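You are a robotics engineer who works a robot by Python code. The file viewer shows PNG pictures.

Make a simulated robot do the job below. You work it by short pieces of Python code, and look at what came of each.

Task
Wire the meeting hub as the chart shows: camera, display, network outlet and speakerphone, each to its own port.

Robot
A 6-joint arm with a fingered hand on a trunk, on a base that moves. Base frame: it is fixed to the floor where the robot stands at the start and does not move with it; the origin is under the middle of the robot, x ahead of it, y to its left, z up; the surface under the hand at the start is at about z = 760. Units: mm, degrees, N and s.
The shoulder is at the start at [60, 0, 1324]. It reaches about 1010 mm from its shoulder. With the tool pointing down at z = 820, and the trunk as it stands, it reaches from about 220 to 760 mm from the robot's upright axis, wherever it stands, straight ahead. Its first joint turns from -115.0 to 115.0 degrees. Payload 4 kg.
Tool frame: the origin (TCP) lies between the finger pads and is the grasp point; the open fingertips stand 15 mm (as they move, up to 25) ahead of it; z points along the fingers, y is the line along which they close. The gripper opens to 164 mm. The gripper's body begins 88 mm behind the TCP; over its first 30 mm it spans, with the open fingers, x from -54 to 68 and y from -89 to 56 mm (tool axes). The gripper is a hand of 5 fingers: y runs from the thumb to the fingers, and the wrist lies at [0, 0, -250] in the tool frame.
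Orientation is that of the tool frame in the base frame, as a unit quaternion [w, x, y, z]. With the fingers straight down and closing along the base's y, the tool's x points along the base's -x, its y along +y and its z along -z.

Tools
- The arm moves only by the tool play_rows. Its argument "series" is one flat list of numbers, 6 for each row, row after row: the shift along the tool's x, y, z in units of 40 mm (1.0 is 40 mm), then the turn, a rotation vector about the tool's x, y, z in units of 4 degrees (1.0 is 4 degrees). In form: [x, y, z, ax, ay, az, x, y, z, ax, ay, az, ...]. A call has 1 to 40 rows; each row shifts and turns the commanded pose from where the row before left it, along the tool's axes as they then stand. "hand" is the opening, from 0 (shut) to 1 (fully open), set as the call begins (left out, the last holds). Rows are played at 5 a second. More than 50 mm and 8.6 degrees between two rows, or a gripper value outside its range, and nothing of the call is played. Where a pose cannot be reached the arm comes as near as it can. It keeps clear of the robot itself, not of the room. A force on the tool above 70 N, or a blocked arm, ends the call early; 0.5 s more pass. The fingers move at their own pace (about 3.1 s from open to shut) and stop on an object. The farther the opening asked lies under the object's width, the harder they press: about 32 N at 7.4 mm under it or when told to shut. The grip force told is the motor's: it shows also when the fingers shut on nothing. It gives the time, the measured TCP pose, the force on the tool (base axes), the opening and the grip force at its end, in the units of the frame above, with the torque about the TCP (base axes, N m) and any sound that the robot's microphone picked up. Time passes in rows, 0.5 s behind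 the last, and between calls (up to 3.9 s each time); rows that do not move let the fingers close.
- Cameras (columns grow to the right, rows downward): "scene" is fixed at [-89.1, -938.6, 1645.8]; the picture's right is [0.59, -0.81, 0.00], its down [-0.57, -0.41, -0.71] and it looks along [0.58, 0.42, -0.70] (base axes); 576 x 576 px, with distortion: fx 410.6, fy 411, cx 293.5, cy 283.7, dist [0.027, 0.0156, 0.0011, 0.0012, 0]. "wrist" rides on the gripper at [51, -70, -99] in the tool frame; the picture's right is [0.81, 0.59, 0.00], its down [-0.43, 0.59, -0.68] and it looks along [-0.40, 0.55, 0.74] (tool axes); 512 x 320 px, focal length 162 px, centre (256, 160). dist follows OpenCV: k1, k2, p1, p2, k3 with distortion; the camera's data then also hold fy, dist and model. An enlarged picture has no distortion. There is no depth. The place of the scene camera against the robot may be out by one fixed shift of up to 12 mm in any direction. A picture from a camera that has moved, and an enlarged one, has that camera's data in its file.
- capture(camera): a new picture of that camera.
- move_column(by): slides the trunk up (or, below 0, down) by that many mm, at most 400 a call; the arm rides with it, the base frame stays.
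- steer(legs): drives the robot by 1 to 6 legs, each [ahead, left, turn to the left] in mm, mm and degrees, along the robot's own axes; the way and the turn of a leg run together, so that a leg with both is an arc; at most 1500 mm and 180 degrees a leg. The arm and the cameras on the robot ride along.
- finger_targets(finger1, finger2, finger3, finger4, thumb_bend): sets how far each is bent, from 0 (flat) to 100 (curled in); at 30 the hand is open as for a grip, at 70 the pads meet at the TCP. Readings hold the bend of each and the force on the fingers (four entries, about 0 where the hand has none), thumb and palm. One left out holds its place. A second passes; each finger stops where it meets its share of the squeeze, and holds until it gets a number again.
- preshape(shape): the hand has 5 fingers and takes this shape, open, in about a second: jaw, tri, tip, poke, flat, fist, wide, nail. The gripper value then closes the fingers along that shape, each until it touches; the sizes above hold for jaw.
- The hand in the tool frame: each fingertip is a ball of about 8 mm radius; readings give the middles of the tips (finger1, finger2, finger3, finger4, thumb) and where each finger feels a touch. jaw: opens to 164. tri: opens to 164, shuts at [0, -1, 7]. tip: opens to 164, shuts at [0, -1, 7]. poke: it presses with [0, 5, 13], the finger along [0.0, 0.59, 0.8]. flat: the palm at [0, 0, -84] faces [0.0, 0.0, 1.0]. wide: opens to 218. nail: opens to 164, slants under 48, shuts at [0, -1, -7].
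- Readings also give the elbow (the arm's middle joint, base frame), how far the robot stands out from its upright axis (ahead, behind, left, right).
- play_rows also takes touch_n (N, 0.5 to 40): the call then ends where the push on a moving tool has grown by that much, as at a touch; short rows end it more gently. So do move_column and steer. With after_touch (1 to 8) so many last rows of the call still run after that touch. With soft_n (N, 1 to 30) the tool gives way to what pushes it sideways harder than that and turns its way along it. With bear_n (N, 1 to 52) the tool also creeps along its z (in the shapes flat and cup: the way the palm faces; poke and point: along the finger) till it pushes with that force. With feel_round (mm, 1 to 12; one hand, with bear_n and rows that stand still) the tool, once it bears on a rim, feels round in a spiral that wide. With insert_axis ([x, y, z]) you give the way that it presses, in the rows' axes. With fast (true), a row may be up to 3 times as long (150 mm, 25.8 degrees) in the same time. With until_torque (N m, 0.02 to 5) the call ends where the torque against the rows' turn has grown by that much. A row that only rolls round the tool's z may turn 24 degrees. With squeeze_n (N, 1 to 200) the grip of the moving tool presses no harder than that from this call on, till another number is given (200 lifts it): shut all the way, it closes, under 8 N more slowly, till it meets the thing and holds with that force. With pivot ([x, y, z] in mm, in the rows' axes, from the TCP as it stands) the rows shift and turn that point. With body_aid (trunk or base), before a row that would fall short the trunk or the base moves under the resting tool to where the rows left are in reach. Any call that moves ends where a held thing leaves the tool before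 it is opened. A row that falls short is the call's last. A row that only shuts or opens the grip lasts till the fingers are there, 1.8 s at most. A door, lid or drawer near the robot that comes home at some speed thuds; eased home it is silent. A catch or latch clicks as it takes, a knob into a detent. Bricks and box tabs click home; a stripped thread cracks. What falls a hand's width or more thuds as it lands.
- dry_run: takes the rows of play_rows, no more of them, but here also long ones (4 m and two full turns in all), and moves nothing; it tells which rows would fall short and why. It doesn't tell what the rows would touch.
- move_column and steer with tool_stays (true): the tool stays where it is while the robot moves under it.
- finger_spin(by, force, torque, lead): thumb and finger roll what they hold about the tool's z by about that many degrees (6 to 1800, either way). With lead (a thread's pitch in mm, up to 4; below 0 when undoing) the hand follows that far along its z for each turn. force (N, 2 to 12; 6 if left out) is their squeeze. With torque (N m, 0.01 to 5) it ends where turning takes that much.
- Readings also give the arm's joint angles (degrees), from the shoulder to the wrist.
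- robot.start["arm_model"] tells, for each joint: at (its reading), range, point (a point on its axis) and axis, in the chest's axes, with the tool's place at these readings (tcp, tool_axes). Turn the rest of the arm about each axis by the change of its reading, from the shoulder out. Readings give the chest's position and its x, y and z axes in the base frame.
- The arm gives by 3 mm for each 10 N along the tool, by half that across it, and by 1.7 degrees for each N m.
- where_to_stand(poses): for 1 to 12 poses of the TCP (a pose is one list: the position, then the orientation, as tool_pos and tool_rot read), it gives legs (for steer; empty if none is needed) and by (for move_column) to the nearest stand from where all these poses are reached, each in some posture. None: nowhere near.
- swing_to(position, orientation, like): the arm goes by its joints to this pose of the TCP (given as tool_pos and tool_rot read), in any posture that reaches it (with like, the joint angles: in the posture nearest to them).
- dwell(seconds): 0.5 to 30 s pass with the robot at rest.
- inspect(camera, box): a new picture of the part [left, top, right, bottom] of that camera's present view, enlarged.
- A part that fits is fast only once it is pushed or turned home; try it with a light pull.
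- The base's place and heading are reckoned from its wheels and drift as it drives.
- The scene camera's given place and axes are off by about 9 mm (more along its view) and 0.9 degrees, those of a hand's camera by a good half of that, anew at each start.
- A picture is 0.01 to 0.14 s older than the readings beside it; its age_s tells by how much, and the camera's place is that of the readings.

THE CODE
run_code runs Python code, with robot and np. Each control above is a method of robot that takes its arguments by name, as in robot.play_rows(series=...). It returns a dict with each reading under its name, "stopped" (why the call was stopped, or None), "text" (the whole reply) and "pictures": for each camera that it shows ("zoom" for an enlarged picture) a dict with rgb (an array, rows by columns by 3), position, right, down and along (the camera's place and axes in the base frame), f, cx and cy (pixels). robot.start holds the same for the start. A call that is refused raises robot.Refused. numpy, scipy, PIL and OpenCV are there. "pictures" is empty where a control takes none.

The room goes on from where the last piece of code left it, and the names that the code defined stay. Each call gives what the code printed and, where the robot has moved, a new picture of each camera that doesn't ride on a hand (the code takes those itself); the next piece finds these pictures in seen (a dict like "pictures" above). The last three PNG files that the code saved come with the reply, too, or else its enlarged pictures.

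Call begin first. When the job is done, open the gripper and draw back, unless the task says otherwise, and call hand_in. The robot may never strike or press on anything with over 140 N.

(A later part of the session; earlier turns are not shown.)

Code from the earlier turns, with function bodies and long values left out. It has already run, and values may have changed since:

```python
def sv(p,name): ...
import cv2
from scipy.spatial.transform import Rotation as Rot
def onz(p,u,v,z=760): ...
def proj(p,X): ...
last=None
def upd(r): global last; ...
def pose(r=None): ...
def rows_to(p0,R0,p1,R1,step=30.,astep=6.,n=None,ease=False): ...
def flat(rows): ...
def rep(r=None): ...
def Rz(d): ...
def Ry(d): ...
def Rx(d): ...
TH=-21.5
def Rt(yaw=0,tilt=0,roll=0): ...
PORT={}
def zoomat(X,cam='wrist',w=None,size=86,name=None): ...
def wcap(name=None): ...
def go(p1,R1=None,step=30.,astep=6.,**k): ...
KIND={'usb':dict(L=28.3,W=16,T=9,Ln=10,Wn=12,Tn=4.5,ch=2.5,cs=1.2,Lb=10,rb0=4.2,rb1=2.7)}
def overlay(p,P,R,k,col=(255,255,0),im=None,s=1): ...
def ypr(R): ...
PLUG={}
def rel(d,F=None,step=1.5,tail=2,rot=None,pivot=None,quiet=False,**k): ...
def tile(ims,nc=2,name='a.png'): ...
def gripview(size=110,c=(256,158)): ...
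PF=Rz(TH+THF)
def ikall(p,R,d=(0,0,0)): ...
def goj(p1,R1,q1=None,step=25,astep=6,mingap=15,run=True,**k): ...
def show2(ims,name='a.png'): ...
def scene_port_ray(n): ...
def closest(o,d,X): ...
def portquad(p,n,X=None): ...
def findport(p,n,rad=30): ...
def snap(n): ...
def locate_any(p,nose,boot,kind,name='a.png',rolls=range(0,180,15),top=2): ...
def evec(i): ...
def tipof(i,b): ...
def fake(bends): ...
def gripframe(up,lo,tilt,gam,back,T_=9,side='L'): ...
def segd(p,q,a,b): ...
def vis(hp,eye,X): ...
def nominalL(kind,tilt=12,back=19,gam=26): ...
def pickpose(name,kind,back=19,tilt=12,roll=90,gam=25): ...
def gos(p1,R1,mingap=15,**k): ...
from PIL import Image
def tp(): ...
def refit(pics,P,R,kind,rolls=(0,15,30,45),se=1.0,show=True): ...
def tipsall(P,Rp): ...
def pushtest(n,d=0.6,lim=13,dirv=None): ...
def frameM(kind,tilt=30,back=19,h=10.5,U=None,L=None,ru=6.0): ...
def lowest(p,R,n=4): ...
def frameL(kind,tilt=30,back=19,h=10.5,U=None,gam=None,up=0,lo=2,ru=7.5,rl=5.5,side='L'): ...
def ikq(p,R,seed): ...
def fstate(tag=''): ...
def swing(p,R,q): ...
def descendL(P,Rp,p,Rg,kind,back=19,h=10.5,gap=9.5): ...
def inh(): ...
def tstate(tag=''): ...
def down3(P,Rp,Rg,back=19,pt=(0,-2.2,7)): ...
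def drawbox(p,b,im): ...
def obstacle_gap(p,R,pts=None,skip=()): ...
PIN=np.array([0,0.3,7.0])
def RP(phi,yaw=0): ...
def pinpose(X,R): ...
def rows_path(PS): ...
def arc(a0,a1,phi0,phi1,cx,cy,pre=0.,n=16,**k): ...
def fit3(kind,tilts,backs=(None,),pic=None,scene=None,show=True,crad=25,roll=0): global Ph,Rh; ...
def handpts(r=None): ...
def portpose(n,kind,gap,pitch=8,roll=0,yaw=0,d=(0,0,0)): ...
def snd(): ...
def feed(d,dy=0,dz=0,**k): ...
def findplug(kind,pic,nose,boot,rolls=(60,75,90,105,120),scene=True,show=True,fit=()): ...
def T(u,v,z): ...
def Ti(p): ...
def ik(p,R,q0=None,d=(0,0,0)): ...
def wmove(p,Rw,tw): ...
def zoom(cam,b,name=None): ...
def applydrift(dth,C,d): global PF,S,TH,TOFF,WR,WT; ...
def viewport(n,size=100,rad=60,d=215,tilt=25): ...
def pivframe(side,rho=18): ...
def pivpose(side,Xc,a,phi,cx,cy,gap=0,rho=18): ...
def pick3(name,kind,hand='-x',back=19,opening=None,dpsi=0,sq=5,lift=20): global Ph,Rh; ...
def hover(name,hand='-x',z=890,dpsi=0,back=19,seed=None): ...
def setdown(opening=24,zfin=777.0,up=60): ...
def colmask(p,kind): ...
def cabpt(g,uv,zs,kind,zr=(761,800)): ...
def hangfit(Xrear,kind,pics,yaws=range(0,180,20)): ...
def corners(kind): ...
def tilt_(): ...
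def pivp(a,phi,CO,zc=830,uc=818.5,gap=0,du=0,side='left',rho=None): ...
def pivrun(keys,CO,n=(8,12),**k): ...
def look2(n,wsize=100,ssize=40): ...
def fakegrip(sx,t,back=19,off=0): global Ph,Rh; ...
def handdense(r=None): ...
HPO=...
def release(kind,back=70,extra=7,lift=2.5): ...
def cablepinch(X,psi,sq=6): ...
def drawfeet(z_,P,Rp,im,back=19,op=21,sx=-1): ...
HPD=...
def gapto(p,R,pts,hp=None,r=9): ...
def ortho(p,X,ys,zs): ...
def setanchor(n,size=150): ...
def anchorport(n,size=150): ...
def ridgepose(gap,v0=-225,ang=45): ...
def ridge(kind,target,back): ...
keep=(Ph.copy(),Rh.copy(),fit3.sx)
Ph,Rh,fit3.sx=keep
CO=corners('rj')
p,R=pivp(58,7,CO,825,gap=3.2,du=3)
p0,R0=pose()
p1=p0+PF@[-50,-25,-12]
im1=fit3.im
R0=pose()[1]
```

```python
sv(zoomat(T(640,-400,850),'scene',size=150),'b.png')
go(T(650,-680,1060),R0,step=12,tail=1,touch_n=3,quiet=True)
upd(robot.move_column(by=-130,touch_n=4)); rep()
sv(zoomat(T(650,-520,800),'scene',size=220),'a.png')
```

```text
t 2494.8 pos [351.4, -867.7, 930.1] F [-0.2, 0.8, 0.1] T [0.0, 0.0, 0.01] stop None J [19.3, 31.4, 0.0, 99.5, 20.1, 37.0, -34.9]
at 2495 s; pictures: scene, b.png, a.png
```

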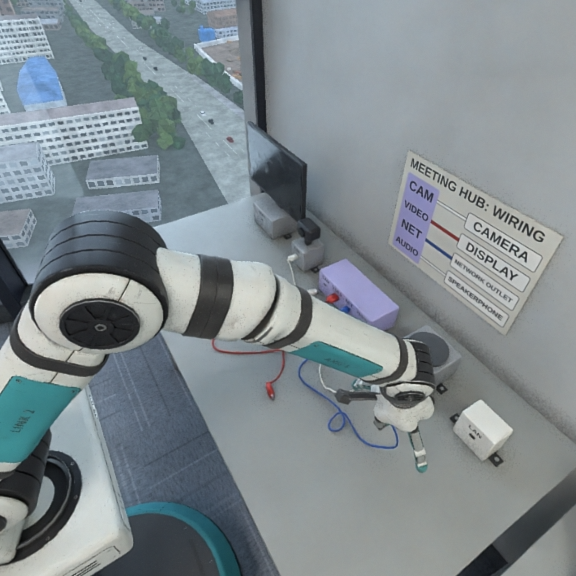

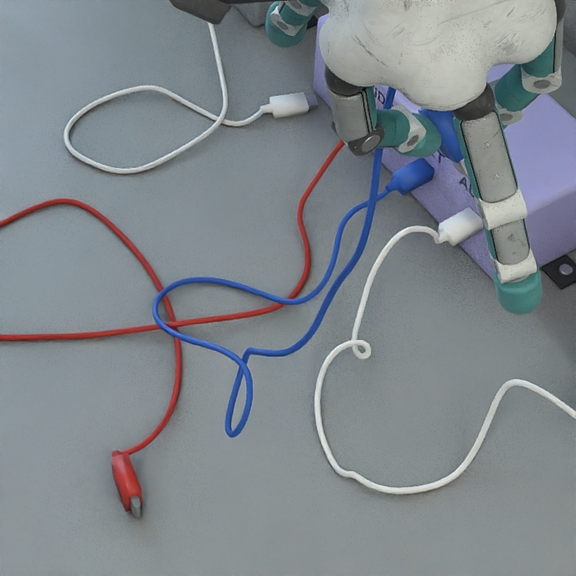

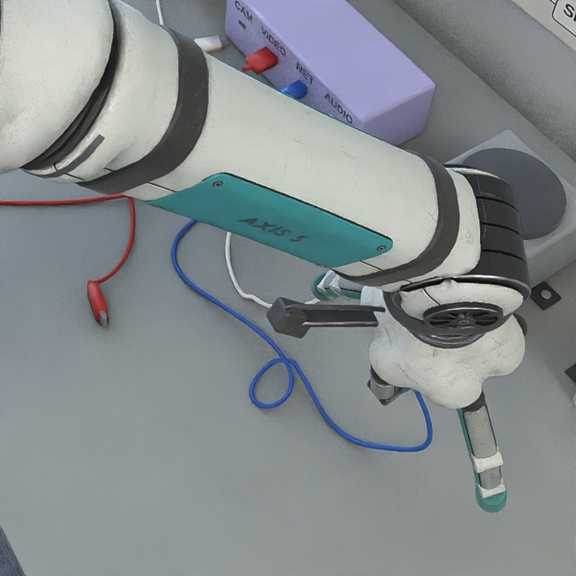

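```python
if Rh[1,2]>0: Rh=Rh@Rx(180)
p,R=portpose('LAN','rj',70,pitch=8,d=(0,20,65))
q1=ikq(p,R,[10,55,0,105,-150,70,-10]); print(q1)
goj(p,R,q1=q1); tstate()
w=wcap(); sv(w,'b.png')
c=proj(w,PORT['LAN']); g=gripview(110,(int(c[0]),int(c[1]))); uv,Q=findport(g,'LAN',rad=45); im=g['rgb'].copy()
cv2.polylines(im,[np.round((Q-.5)*16).astype(np.int32)],True,(255,0,0),1,cv2.LINE_AA,4)
print(PF.T@(onz(g,*uv,PORT['LAN'][2])-PORT['LAN'])); Image.fromarray(im).save('a.png')
```

```text
[   8.2   56.5    0.   110.6 -151.2   73.2  -10.5]
goj to [   8.   57.    0.  111. -151.   73.  -10.] rows 31 gap (67.5, 'palm90', 'table')
t 2501.6 pos [376.9, -938.9, 874.0] F [0.07, 0.63, 0.26] T [0.0, 0.02, -0.03] stop None J [8.2, 56.5, 0.0, 111.0, -151.3, 73.6, -10.0]
   err [ 0.3  1.4 -1.2]
 tip w 10.2 gf 20.3 b [27.0, 69.0, 69.0, 27.0, 67.0] F [0.0, 12.9, 10.8, 0.0, 21.7] tips [6.5, 8.7, 6.9] [-7.0, 9.0, 6.4] [-0.2, -12.3, 6.4] touch [None, [6.2, 4.9, 5.6], [-7.5, 5.0, 5.3], None, [-0.9, -7.7, 5.5]]
[-1.2 -5.1  0. ]
at 2502 s; pictures: scene, b.png, a.png
```

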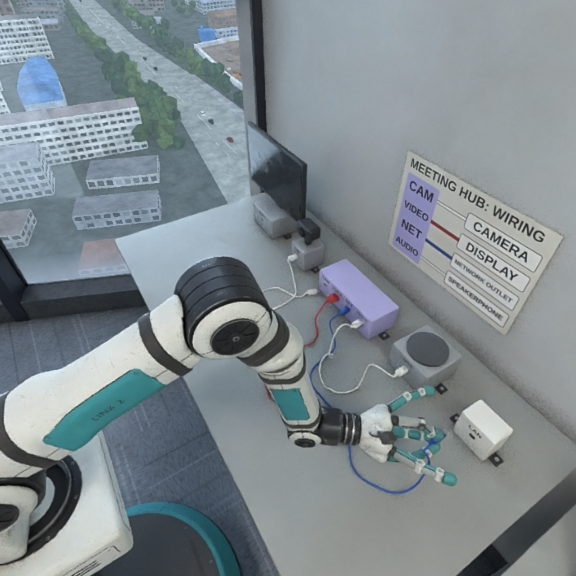

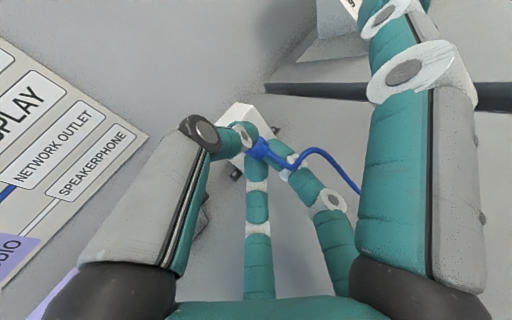

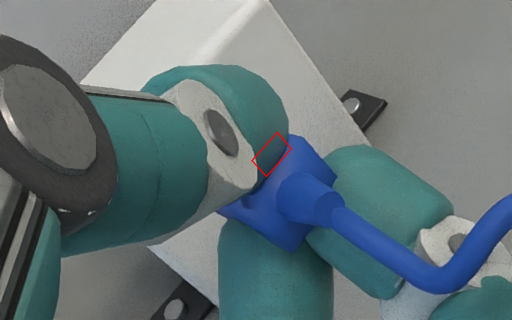

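```python
p,R=portpose('LAN','rj',40,pitch=8,d=(0,26,22)); gos(p,R,mingap=8,step=10,quiet=True)
p,R=portpose('LAN','rj',18,pitch=8,d=(0,26,4)); gos(p,R,mingap=5,step=5,touch_n=5,tail=3)
w=wcap(); c=proj(w,PORT['LAN']); g=gripview(130,(int(c[0]),int(c[1]))); uv,Q=findport(g,'LAN',rad=40); im=g['rgb'].copy()
cv2.polylines(im,[np.round((Q-.5)*16).astype(np.int32)],True,(255,0,0),1,cv2.LINE_AA,4)
dL=onz(g,*uv,PORT['LAN'][2])-PORT['LAN']; print(PF.T@dL)
s_=zoomat(PORT['LAN']-PF[:,0]*25,'scene',size=60); im2=s_['rgb'].copy()
cv2.polylines(im2,[np.round((portquad(s_,'LAN',closest(*scene_port_ray('LAN'),PORT['LAN']))-.5)*16).astype(np.int32)],True,(255,0,0),1,cv2.LINE_AA,4)
print(PF.T@(closest(*scene_port_ray('LAN'),PORT['LAN'])-PORT['LAN']))
show2([im,im2])
```

```text
t 2505.1 pos [428.1, -953.8, 813.9] F [0.08, -0.26, -0.4] T [0.0, -0.01, 0.01] stop None J [6.9, 68.5, 0.0, 95.2, -149.4, 70.5, -12.3]
   err [ 0.9  0.2 -0.3] [-0.  -0.1  0.1]
[5.2 2.6 0. ]
[ 0.  0. -0.]
at 2505 s; pictures: scene, a.png
```

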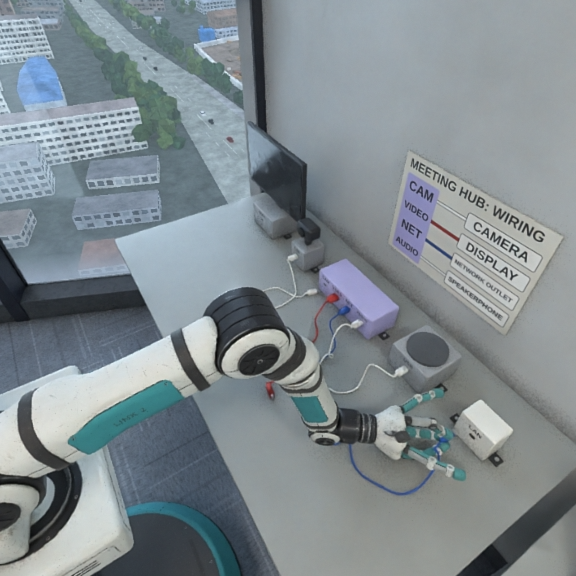

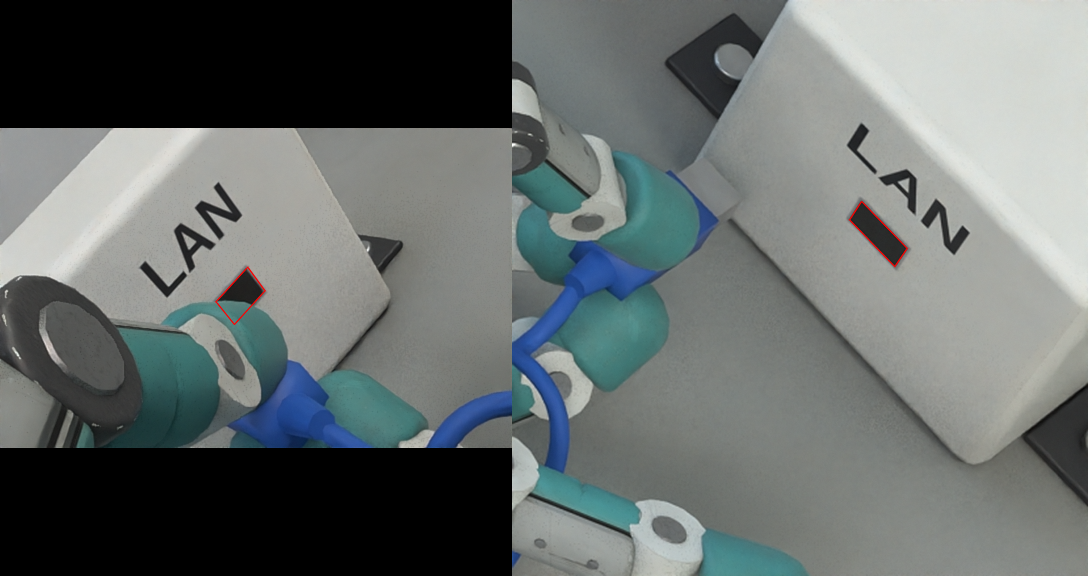

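```python
rel([0,10,-2],PF,step=4,tail=3,quiet=True)
w=wcap(); c=proj(w,PORT['LAN']+dL); g=gripview(130,(int(c[0]),int(c[1]))); uv,Q=findport(g,'LAN',rad=40); im=g['rgb'].copy()
cv2.polylines(im,[np.round((Q-.5)*16).astype(np.int32)],True,(255,0,0),1,cv2.LINE_AA,4); Image.fromarray(im).save('b.png')
d2=onz(g,*uv,PORT['LAN'][2])-PORT['LAN']; print(PF.T@d2)
dd=(d2+dL)/2; dd[2]=0; DLAN=dd.copy()
applydrift(0,PORT['LAN'].copy(),dd)
ga,Q=setanchor('LAN')
p,R=portpose('LAN','rj',10,pitch=7.5); gos(p,R,mingap=3,step=4,touch_n=5,tail=3)
off,ang,npt=measure3('LAN','rj',tries=6,sr=3,crad=18)
```

```text
[4.5 3.4 0. ]
port seen at [ 0.   0.2 -0.2]
Traceback (most recent call last):
  File "code347", line 9, in <module>
    p,R=portpose('LAN','rj',10,pitch=7.5); gos(p,R,mingap=3,step=4,touch_n=5,tail=3)
                                           ~~~^^^^^^^^^^^^^^^^^^^^^^^^^^^^^^^^^^^^^^
  File "code103", line 5, in gos
    if g[0]<mingap: raise RuntimeError(f'too near {g}')
                    ^^^^^^^^^^^^^^^^^^^^^^^^^^^^^^^^^^^
RuntimeError: too near (1.5, 'palm90', 'table')
at 2506 s; pictures: scene, b.png
```

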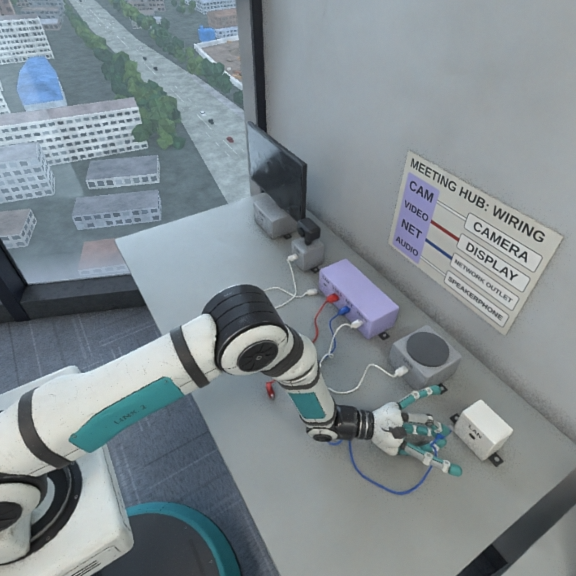

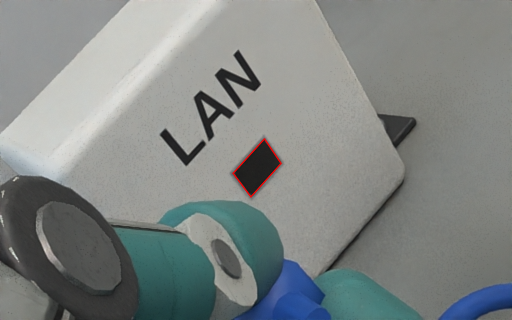

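```python
t_=np.radians(54); n=np.array([-np.cos(t_),0.0,np.sin(t_)]); zt=np.array([0,-1.,0]); Rh=np.array([n,np.cross(zt,n),zt]).T; Ph=np.array([-11.7,-0.6,21.6])
p,R=portpose('LAN','rj',10,pitch=7.5,roll=1.5); print(obstacle_gap(p,R,handdense()),np.degrees(np.arcsin(-R[2,2])))
gos(p,R,mingap=3,step=4,touch_n=5,tail=3)
off,ang,npt=measure3('LAN','rj',tries=6,sr=3,crad=18)
```

```text
(4.5, 'palm90', 'table') 6.941316796608943
t 2509.0 pos [428.3, -980.1, 810.6] F [-0.02, 0.17, 0.52] T [0.05, 0.02, -0.02] stop None J [8.9, 69.1, 0.0, 92.0, -149.2, 66.4, -13.1]
   err [-2.3 -0.2  0.6] [-0.1  0.4 -0.2]
fit (101, 90) ypr [ 0.1 11.2  2.5] change [0.9 3.3 0.6] touch in plug [array([-21.7,  -5.8,  -6.5]), array([-14.6,   4.9,  -6.9]), array([-18.4,  -0.6,   6.6])] tool z in plug [ 80. -60.   6.] ff [0.0, 12.3, 10.9, 0.0, 20.8, 0.0]
anchor 0.64 [-0.  -0.2  1.2]
nose-port [-13.4   0.    0.4] resid [0.35, 0.35] | kin [-12.   -0.8   0.5] | roll,pitch,yaw [ 2.4 11.2  0.1]
at 2509 s; pictures: scene, a.png
```

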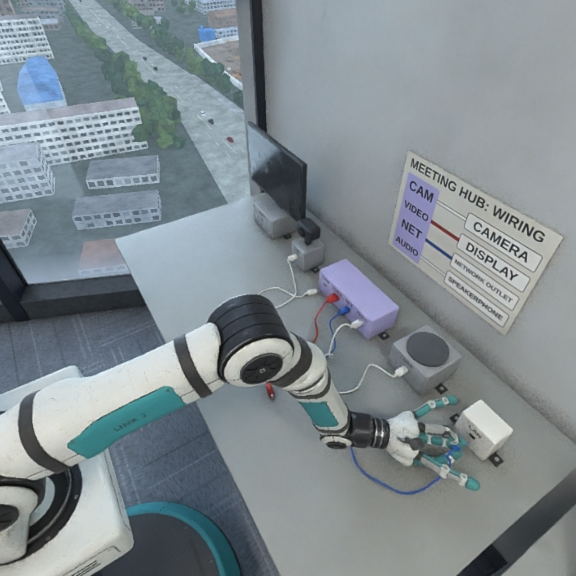

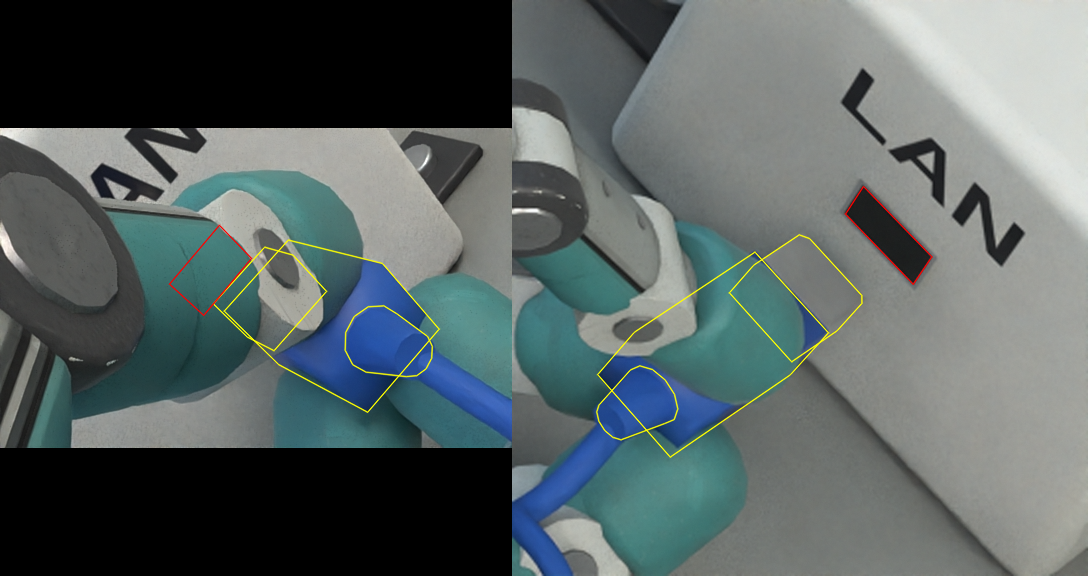

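```python
Ph=np.array([-11.7,-0.3,21.6]); Rh=np.array([n,np.cross(zt,n),zt]).T@Ry(1.5)
rel([8,0,-0.3],PF,step=2,tail=3,touch_n=4)
off,ang,npt=measure3('LAN','rj',tries=6,sr=2.5,crad=14)
```

```text
t 2510.8 pos [437.2, -983.5, 810.8] F [0.18, -0.15, -0.37] T [0.0, 0.03, -0.01] stop None J [8.8, 69.7, 0.0, 90.3, -148.8, 65.5, -13.7]
fit (113, 92) ypr [-1.6  7.3  0.4] change [-0.8 -2.1 -0.9] touch in plug [array([-20.2,  -4.7,  -8. ]), array([-13.1,   5.2,  -8.1]), array([-17.5,  -0.8,   5.2])] tool z in plug [ 82. -58.  -2.] ff [0.1, 11.9, 11.4, 0.0, 21.0, 0.0]
anchor 0.66 [-0.   0.8  0.8]
nose-port [-7.7 -0.5  4.7] resid [0.13, 0.13] | kin [-5.4 -0.3  3.9] | roll,pitch,yaw [ 0.5  7.3 -1.3]
at 2511 s; pictures: scene, a.png
```

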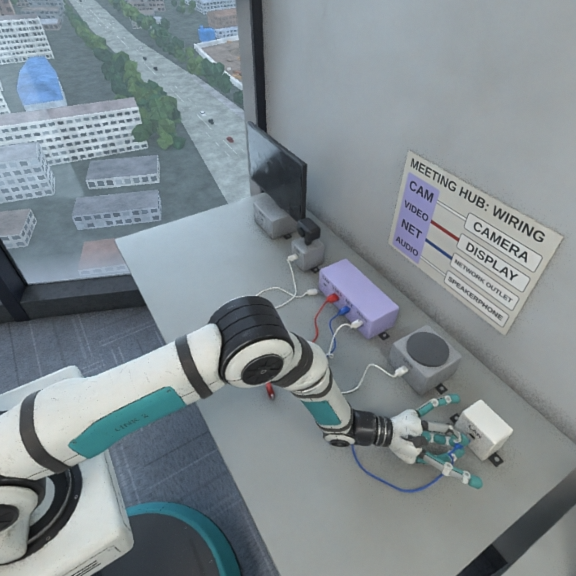

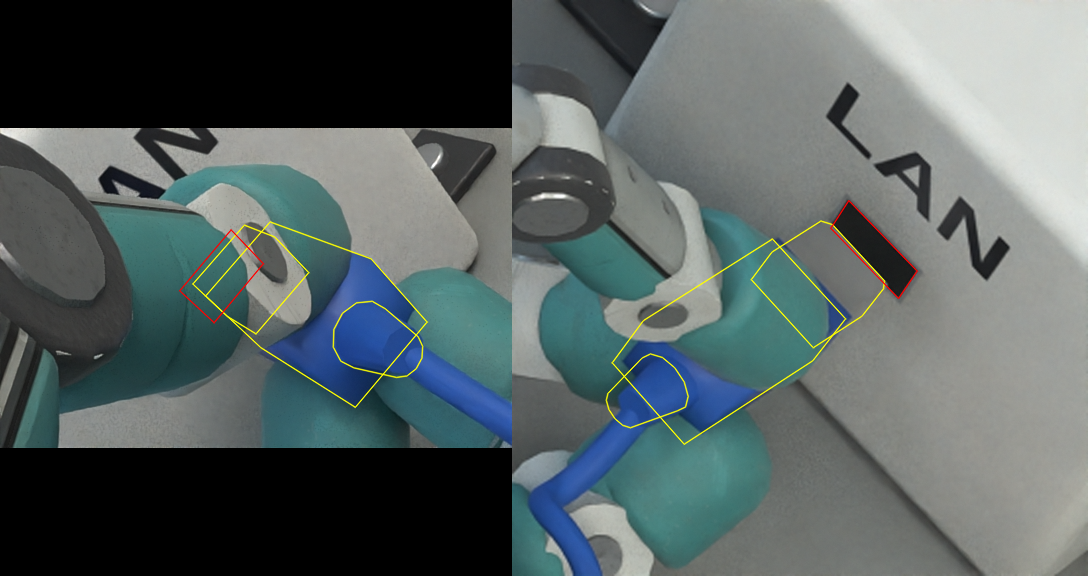

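```python
feed.p0=pose()[0]
feed(2,0.3,-1.0)
for i in range(9):
    F=feed(1)
    if np.linalg.norm(F)>2.2 or snd(): break
s_=zoomat(PORT['LAN']-PF[:,0]*8,'scene',size=28); sv(s_,'a.png')
```

```text
pos [ 1.9 -0.4 -1.3] F [ 0.2  0.4 -0. ] Tq [0.03, -0.03, -0.03] ff [0.0, 11.9, 11.8, 0.1, 21.5, 0.0] th [-0.2, -12.3, 6.4] []
pos [ 2.6  0.8 -0.9] F [-0.   0.1 -0. ] Tq [0.01, -0.03, 0.0] ff [0.0, 11.8, 11.8, 0.1, 21.5, 0.1] th [-0.2, -12.3, 6.4] []
pos [ 4.8 -0.  -0.9] F [ 0.1  0.3 -0.1] Tq [-0.0, 0.01, 0.01] ff [0.1, 11.9, 11.8, 0.0, 21.3, 0.1] th [-0.2, -12.3, 6.4] []
pos [5.  1.  0.4] F [-0.  -0.1 -0.6] Tq [-0.02, 0.0, 0.04] ff [0.0, 11.9, 11.8, 0.2, 21.4, 0.0] th [-0.2, -12.3, 6.4] []
pos [ 5.3 -0.3 -0.8] F [-0.1 -0.3 -0.3] Tq [-0.01, 0.02, 0.01] ff [0.1, 11.9, 11.7, 0.0, 21.4, 0.0] th [-0.2, -12.3, 6.4] []
pos [ 8.1 -0.3 -2.2] F [-0.5 -0.1 -0.9] Tq [0.02, -0.0, 0.0] ff [0.1, 12.1, 12.2, 0.0, 21.4, 0.0] th [-0.2, -12.3, 6.4] []
pos [ 8.4  0.1 -2.4] F [-2.7 -0.7 -0.3] Tq [0.0, -0.01, -0.05] ff [0.0, 11.3, 12.6, 0.0, 21.1, 0.0] th [-0.2, -12.3, 6.4] []
at 2522 s; pictures: scene, a.png
```

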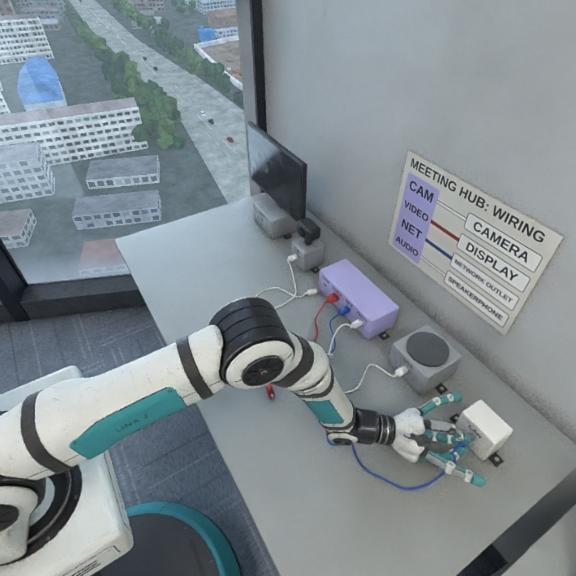

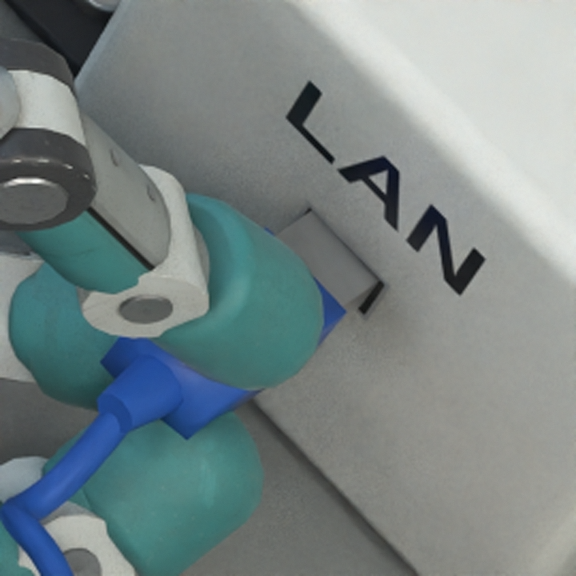

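```python
for i in range(16):
    F=feed(1,0,-0.05)
    if np.linalg.norm(F)>15 or snd(): break
s_=zoomat(PORT['LAN']-PF[:,0]*8,'scene',size=28); sv(s_,'a.png'); tstate()
```

```text
pos [ 8.6 -0.1 -2.6] F [-4.2 -0.2 -0.3] Tq [-0.01, -0.02, 0.01] ff [0.1, 11.3, 12.5, 0.1, 21.3, 0.0] th [-0.2, -12.3, 6.4] []
pos [ 9.3  0.1 -2.5] F [-5.1 -1.2  0.2] Tq [0.01, 0.01, -0.04] ff [0.1, 11.6, 12.7, 0.0, 21.5, 0.0] th [-0.2, -12.3, 6.4] []
pos [10.4 -0.6 -2.5] F [-6.1 -0.9  0.4] Tq [-0.02, -0.03, -0.02] ff [0.0, 11.3, 14.0, 0.0, 22.5, 0.0] th [-0.2, -12.3, 6.4] []
pos [11.  -0.7 -2.9] F [-5.7 -0.4 -1.2] Tq [-0.02, 0.0, -0.04] ff [0.1, 11.7, 14.9, 0.0, 22.2, 0.0] th [-0.2, -12.3, 6.4] []
pos [12.5 -0.2 -2.2] F [-4.4 -0.5 -0.9] Tq [-0.01, -0.0, -0.02] ff [0.0, 11.9, 14.5, 0.0, 22.6, 0.0] th [-0.2, -12.3, 6.4] []
pos [13.3 -0.2 -3.9] F [-5.9 -0.3 -1.7] Tq [-0.02, -0.01, -0.01] ff [0.0, 12.1, 14.3, 0.1, 21.6, 0.0] th [-0.2, -12.3, 6.4] []
pos [14.3 -0.7 -3.5] F [-6.5 -0.9 -2.6] Tq [-0.03, 0.01, -0.02] ff [0.0, 12.5, 13.3, 0.0, 21.1, 0.0] th [-0.6, -10.5, 5.8] []
pos [14.6 -0.4 -5.5] F [-7.2 -0.7 -3.2] Tq [-0.04, 0.02, -0.04] ff [0.1, 13.1, 13.6, 0.0, 21.4, 0.0] th [-0.6, -10.5, 5.8] []
pos [14.7 -0.4 -5.7] F [-8.1 -0.6 -1.8] Tq [-0.01, -0.05, 0.0] ff [0.0, 13.3, 12.8, 0.0, 22.2, 0.0] th [-0.6, -10.5, 5.8] []
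pos [15.  -0.6 -5.7] F [-10.4  -0.1  -2.2] Tq [-0.02, -0.02, -0.03] ff [0.1, 13.6, 13.4, 0.0, 22.2, 0.0] th [-0.6, -10.5, 5.8] []
pos [15.5 -0.8 -4.5] F [-12.8  -0.3  -0.6] Tq [-0.04, -0.05, -0.04] ff [0.0, 14.1, 12.9, 0.1, 24.6, 0.1] th [-0.4, -11.5, 5.7] []
pos [15.6 -0.7 -4.4] F [-13.5  -0.2  -0.8] Tq [-0.0, -0.08, -0.03] ff [0.1, 14.1, 13.3, 0.1, 24.0, 0.1] th [0.5, -11.1, 6.2] []
pos [16.  -0.7 -4.8] F [-16.3  -0.5   0.8] Tq [0.01, -0.13, -0.09] ff [0.0, 14.5, 13.2, 0.0, 25.6, 0.0] th [0.4, -11.9, 6.2] []
 tip w 10.5 gf 19.6 b [27.0, 68.0, 69.0, 27.0, 67.0] F [0.0, 14.5, 13.2, 0.0, 25.6] tips [6.8, 9.3, 6.1] [-7.0, 9.8, 6.1] [0.4, -11.9, 6.2] touch [None, [7.1, 4.4, 6.0], [-6.8, 4.8, 4.9], None, [0.4, -7.5, 5.5]]
at 2542 s; pictures: scene, a.png
```

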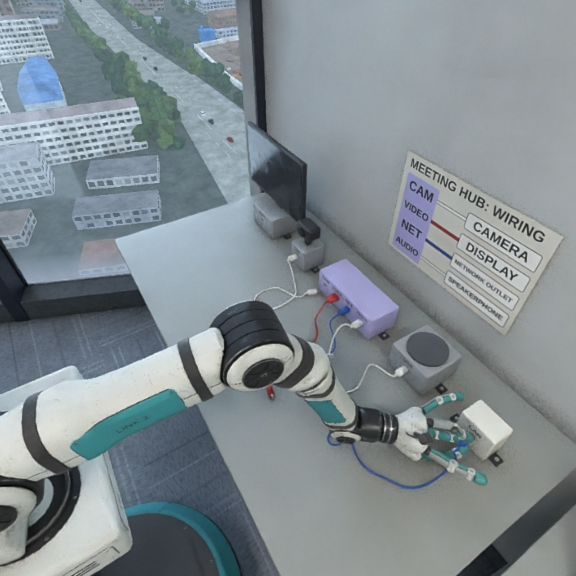

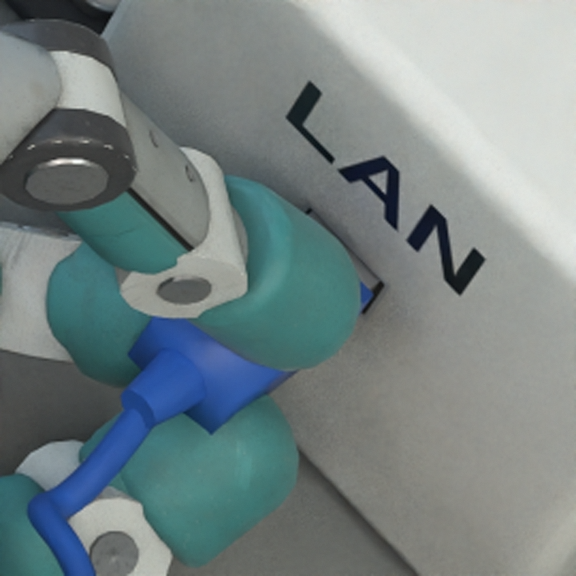

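```python
print(obstacle_gap(*pose(),handdense()),obstacle_gap(*pose(),handdense(),skip=('table',)))
for i in range(5):
    F=feed(1,0,0)
    if np.linalg.norm(F)>20.5 or snd(): break
s_=zoomat(PORT['LAN']-PF[:,0]*8,'scene',size=28); sv(s_,'a.png'); tstate()
```

```text
(1.0, 'palm90', 'table') (7.9, 'f3tip', 'LAN')
pos [20.3 -2.2 -3.9] F [-14.6  -0.3   0.4] Tq [-0.01, -0.06, -0.06] ff [0.0, 13.7, 13.3, 0.0, 21.3, 0.0] th [0.0, -11.2, 4.9] ['heard: snap']
 tip w 10.6 gf 19.9 b [27.0, 68.0, 68.0, 27.0, 67.0] F [0.0, 13.7, 13.3, 0.0, 21.3] tips [5.8, 10.8, 6.5] [-6.0, 11.4, 5.7] [0.0, -11.2, 4.9] touch [None, [4.2, 7.4, 5.8], [-5.5, 5.6, 5.5], None, [0.1, -7.6, 5.8]]
at 2543 s; pictures: scene, a.png
```

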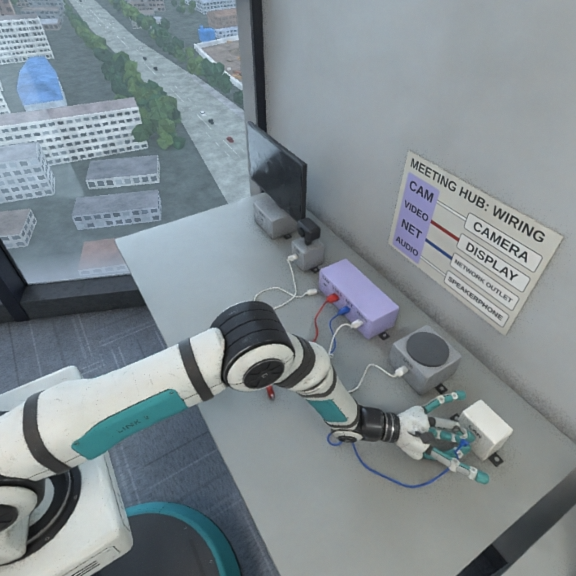

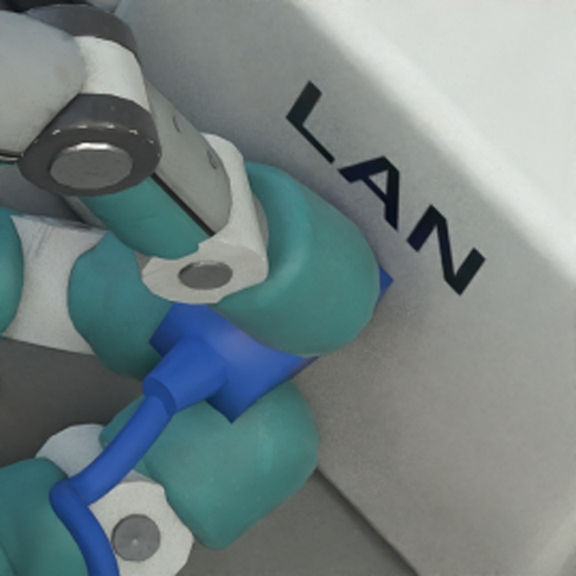

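```python
for i in range(2):
    F=feed(1,0,0)
    if np.linalg.norm(F)>17: break
F=feed(-4,0,0); F=feed(-2,0,0)
for i in range(7):
    if F[0]>2.5: break
    F=feed(-1,0,0)
feed(F[0]/2.5,F[1]/3,F[2]/4)
p0,R0=pose()
for s,dz in ((0,0),(22,0),(45,8),(60,25)):
    p=p0-R0[:,2]*s+[0,0,dz]; print(s,obstacle_gap(p,R0,HPO,skip=('table',)),obstacle_gap(p,R0,HPO),Ti(p+R0@np.array([-114,-36,-12])).round())
s_=zoomat(PORT['LAN']-PF[:,0]*8,'scene',size=28); sv(s_,'a.png')
```

```text
pos [20.3 -2.2 -4.3] F [-11.    0.2   1.2] Tq [-0.03, -0.06, -0.04] ff [0.0, 13.5, 12.8, 0.0, 22.8, 0.0] th [0.0, -11.2, 4.9] []
pos [20.7 -2.  -4.4] F [-14.    0.    1.1] Tq [-0.0, -0.1, -0.05] ff [0.0, 14.6, 13.6, 0.0, 24.4, 0.0] th [0.0, -11.2, 4.9] []
pos [18.7 -0.9 -5.1] F [-5.  -0.1 -1.1] Tq [-0.0, -0.05, -0.01] ff [0.0, 14.1, 13.5, 0.1, 22.9, 0.0] th [0.3, -11.3, 6.0] []
pos [18.3 -1.2 -4.9] F [-1.9  1.  -2.8] Tq [0.01, -0.03, -0.03] ff [0.0, 14.3, 13.5, 0.0, 21.6, 0.1] th [0.3, -11.3, 6.0] []
pos [18.8 -1.1 -4.1] F [ 2.2  1.8 -3.2] Tq [-0.01, -0.02, 0.06] ff [0.0, 13.7, 12.2, 0.0, 20.7, 0.0] th [0.3, -11.3, 6.0] []
pos [18.5 -1.1 -3.7] F [ 4.4  1.5 -4.5] Tq [-0.02, 0.03, 0.02] ff [0.1, 14.0, 12.0, 0.0, 19.5, 0.0] th [0.3, -11.3, 6.0] []
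pos [18.6 -0.9 -4.4] F [ 1.5  0.8 -2. ] Tq [-0.02, -0.08, 0.02] ff [0.0, 13.4, 11.1, 0.0, 21.4, 0.0] th [-0.3, -12.1, 5.5] []
0 (3.1, 'f3tip', 'LAN') (-2.4, 'f3pip', 'table') [ 851. -665.  838.]
22 (16.7, 'f4dip', 'spk') (0.4, 'f3pip', 'table') [ 833. -652.  840.]
45 (5.6, 'f4L0_0.25', 'spk') (5.6, 'f4L0_0.25', 'spk') [ 815. -638.  851.]
60 (17.8, 'f4tip', 'spk') (17.8, 'f4tip', 'spk') [ 803. -629.  870.]
at 2555 s; pictures: scene, a.png
```

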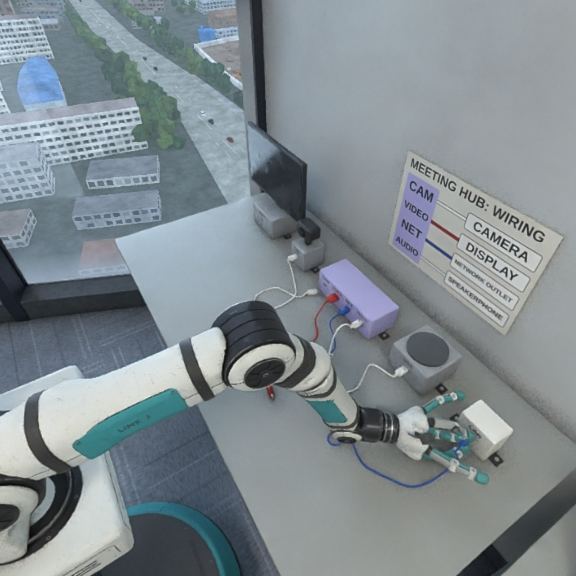

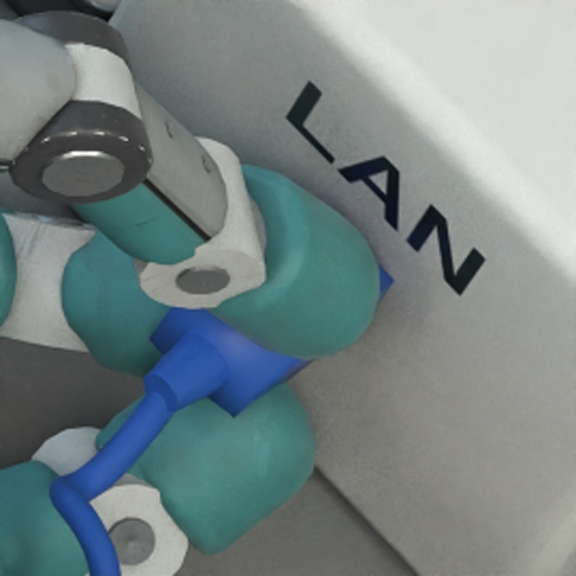

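```python
def release(kind,extra=7,lift=2.5,back=22):
    p0,R0=pose(); hz=R0[:,2]; ax=np.cross([0,0,1.],hz); ax/=np.linalg.norm(ax)
    R1=Rot.from_rotvec(ax*np.radians(lift)).as_matrix()@R0
    rows=[[0]*6]*1+rows_to(p0,R0,p0,R1,n=4)+[[0]*6]*3
    upd(robot.play_rows(series=flat(rows),hand=(KIND[kind]['T']+extra)/164,pivot=[float(x) for x in PIN])); tstate('open'); print(last['ft_force'],last['wrist_torque'])
    zt=pose()[1][:,2]
    rel(-zt*back,step=3,tail=2,touch_n=4)
release('rj')
if not last['stopped']: rel([-32,8,6],PF,step=4,tail=3,touch_n=3)
sv(wcap(),'b.png')
sv(zoomat(PORT['LAN']-PF[:,0]*60,'scene',size=130),'a.png')
```

```text
open tip w 19.8 gf 0.1 b [0.0, 65.0, 66.0, 0.0, 65.0] F [0.0, 0.1, 0.0, 0.1, 0.1] tips [9.1, 13.9, 6.1] [-10.0, 13.3, 6.5] [0.1, -16.9, 5.4] touch [None, None, None, None, None]
[0.6, 0.9, 0.6] [-0.04, 0.04, -0.02]
t 2560.3 pos [443.4, -973.4, 808.2] F [0.86, -1.06, -0.95] T [0.02, -0.03, 0.01] stop None J [7.5, 68.5, 0.0, 91.0, -146.9, 63.0, -14.5]
t 2562.9 pos [417.0, -954.1, 814.9] F [0.23, 0.0, 0.08] T [0.01, 0.0, -0.04] stop None J [7.0, 65.4, 0.0, 98.2, -147.4, 66.6, -12.2]
at 2563 s; pictures: scene, b.png, a.png
```

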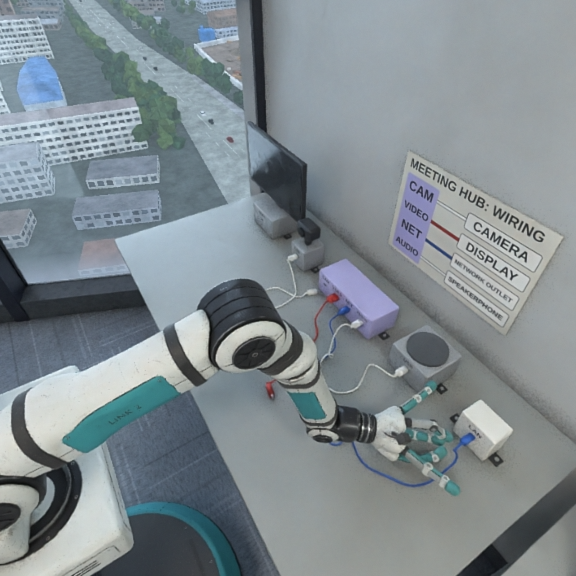

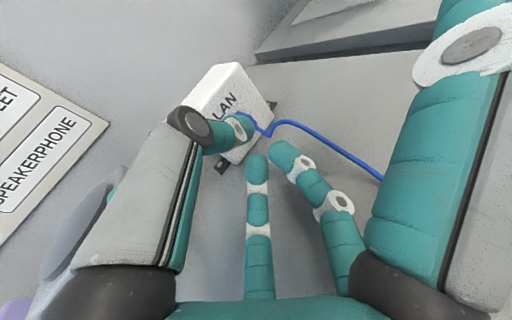

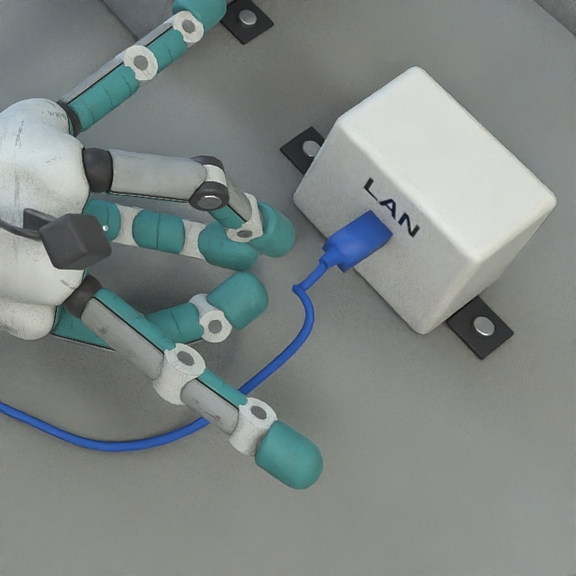

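```python
rel([-35,0,100],PF,step=10,tail=1,touch_n=4,quiet=True)
p=T(600,-560,960); R=Rt(-90); goj(p,R,q1=ikq(p,R,[0,30,0,100,0,50,0]))
upd(robot.steer(legs=[[0,300,0]])); print(Ti(np.array(last['chest position'])))
d1,im=viewport('CAM',d=245); Image.fromarray(im).save('a.png')
```

```text
goj to [ 3. 27.  0. 99. -0. 53. -2.] rows 28 gap (101.9, 'f4tip', 'spk')
t 2573.6 pos [354.2, -735.6, 961.1] F [0.5, 0.4, -0.42] T [0.01, 0.03, 0.01] stop None J [3.2, 26.9, 0.0, 99.4, 0.6, 53.5, -3.2]
   err [ 0.8 -1.5  1.1]
[  -2.1 -233.  1121.1]
goj to [-12.  49.   0.  75. -31.  49.  -5.] rows 9 gap (59.1, 'f2pip', 'camhead')
t 2578.5 pos [633.4, -438.7, 901.5] F [0.19, 0.04, -0.05] T [0.0, -0.02, 0.0] stop None J [-11.9, 49.1, 0.0, 75.2, -30.6, 49.5, -4.6]
   err [ 0.8 -1.1 -0.4]
CAM offset [-5.3  2.7  0. ]
at 2579 s; pictures: scene, a.png
```

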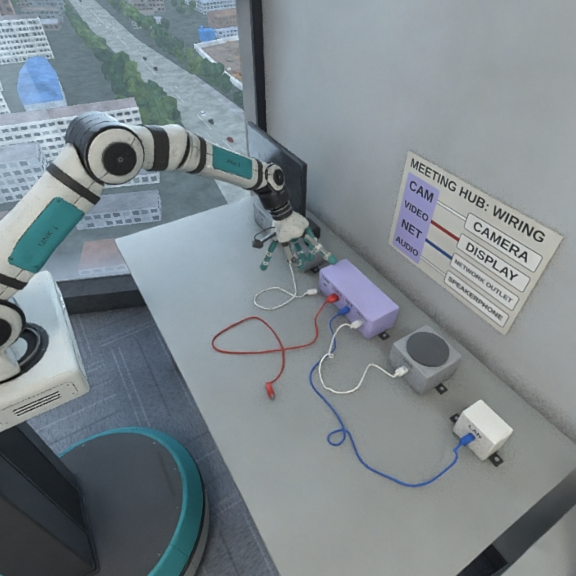

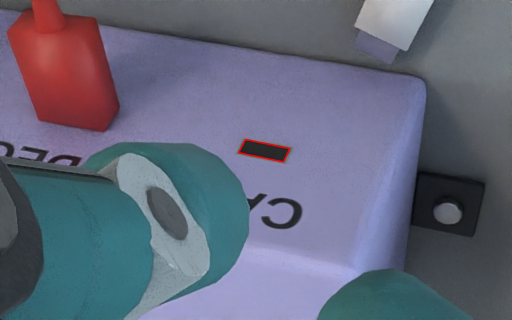

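```python
applydrift(0,PORT['CAM'].copy(),d1)
zs=zoomat(T(505,-420,771),'scene',size=50); sv(zs,'b.png')
upd(robot.play_rows(series=[0]*6*3,hand=24/164,squeeze_n=5))
p=T(512,-415,890); R=Rt(-105); goj(p,R,q1=ikq(p,R,[20,25,0,115,0,40,0]))
w=wcap(); z_=zoomat(T(508,-410,771),'wrist',w=w,size=130); sv(z_,'a.png')
```

```text
goj to [ 22.  26.   0. 113.   0.  40.  -7.] rows 15 gap (52.3, 'f2pip', 'camhead')
t 2583.1 pos [320.0, -563.6, 888.4] F [-0.47, -0.5, 0.16] T [0.02, -0.01, -0.01] stop None J [22.2, 26.4, 0.0, 113.2, 0.1, 40.2, -7.3]
   err [-0.8 -1.1 -1.6]
at 2583 s; pictures: scene, b.png, a.png
```

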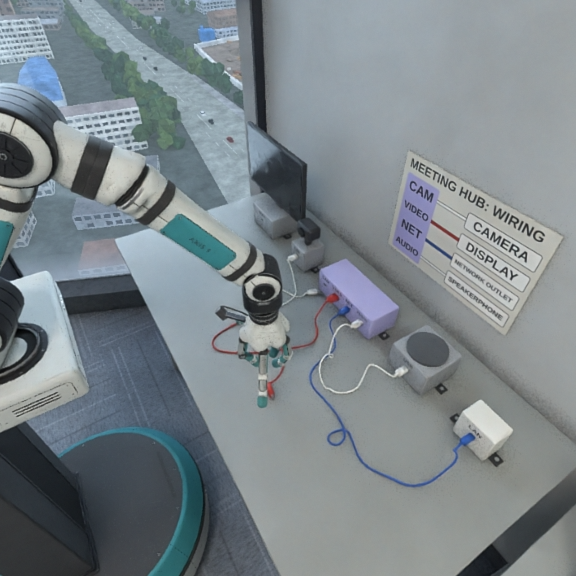

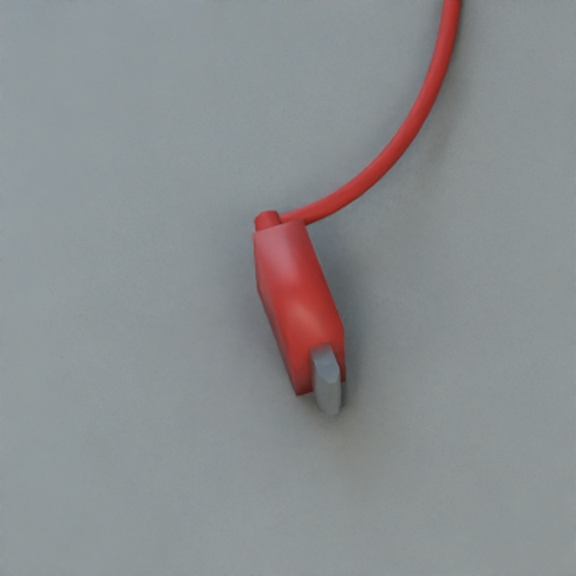

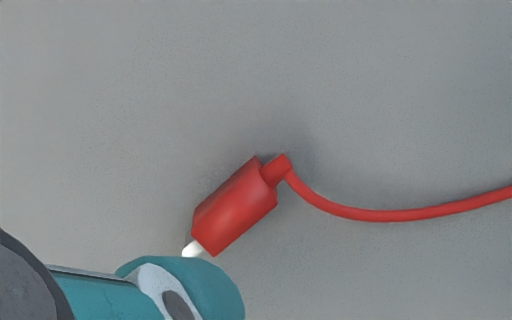

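```python
P,R=findplug('hdmi',z_,(186,254),(285,160),rolls=(80,90,100),scene=False,show=False); PLUG['r2']=(P,R)
Rp=Rz(TH+ypr(R)[0]); im=overlay(z_,P,R,KIND['hdmi']); drawfeet(z_,P,Rp,im,17,20); Image.fromarray(im).save('a.png')
print('cable',[(Rp.T@(onz(z_,*uv,768)-P)).round(1) for uv in ((295,182),(315,200),(340,211),(380,217))])
```

```text
(63, 65) [ 507.5 -440.3  772.4] [-100.7    0.    90. ]
(62, 64) [ 507.8 -440.7  771. ] [-100.8    0.3   89.5]
(61, 63) [ 507.8 -440.7  770.9] [-100.9    0.3   89.5]
=> (96, 91) [array([ 507.8, -440.7,  771.4])] [-100.9   -0.1   89.7] {}
cable [array([-34.3,   7.9,  -3.4]), array([-35.8,  17.1,  -3.4]), array([-40.1,  25.8,  -3.4]), array([-49.5,  36.7,  -3.4])]
at 2583 s; pictures: a.png
```

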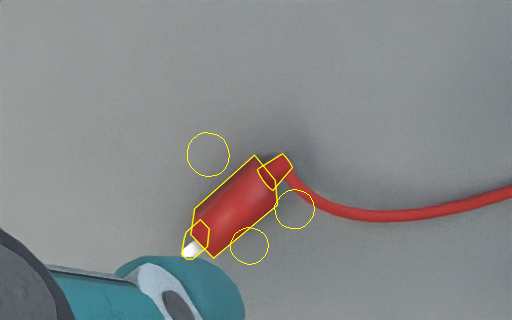

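```python
hover('r2','-x',z=850,back=16,seed=[22,30,0,110,0,40,-10])
pick3('r2','hdmi',hand='-x',back=16,opening=20)
fit3('hdmi',(-5,5),(17,),pic=gripview(100,(252,152)))
```

```text
goj to [ 23.  32.   0. 112.  -0.  36. -11.] rows 3 gap (74.9, 'f3tip', 'table')
t 2584.1 pos [315.5, -572.1, 849.2] F [0.04, 0.19, -0.63] T [0.01, -0.03, -0.03] stop None J [23.1, 31.4, 0.0, 112.3, 0.0, 36.3, -11.9]
   err [-0.5 -0.8 -0.8]
t 2594.4 pos [319.0, -574.1, 774.8] F [-0.3, 0.6, 2.0] T [0.01, 0.01, -0.02] stop stopped in row 12: the force on the tool changed by as much as was asked; the commanded pose now lies on the row's line, as far along as the tool got J [23.3, 41.1, 0.0, 110.5, 0.8, 28.0, -13.2]
[[-27.1  17.9   9. ]
 [ -4.9  18.2   7.6]
 [-15.2 -12.9   8.4]] [0.0, 0.0, 0.1, 0.1, 1.4, 0.0] [None, None, None, None, [-2.1, -17.6, 15.3]]
closed tip w 10.3 gf 4.9 b [23.0, 68.0, 68.0, 23.0, 67.0] F [0.0, 3.6, 2.4, 0.0, 4.8] tips [7.0, 9.6, 6.1] [-8.0, 10.7, 5.9] [0.6, -13.1, 7.6] touch [None, [6.0, 4.1, 7.1], [-5.9, 5.3, 6.0], None, [-0.1, -6.8, 5.8]]
lifted tip w 10.2 gf 4.6 b [23.0, 68.0, 68.0, 23.0, 67.0] F [0.0, 3.7, 2.1, 0.0, 4.6] tips [7.0, 9.6, 6.1] [-8.0, 10.7, 5.9] [-0.4, -12.9, 6.0] touch [None, [6.2, 5.2, 5.8], [-6.3, 5.6, 6.0], None, [0.5, -6.8, 6.1]]
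[(102, 110), (100, 109)] tilt -0.1 ny 1.8 zt [-0.03, -1.0, -0.0] pinch in plug [-15.6  -2.1   0. ] Ph [-15.6  -0.4   4.9]
at 2600 s; pictures: scene, a.png
```

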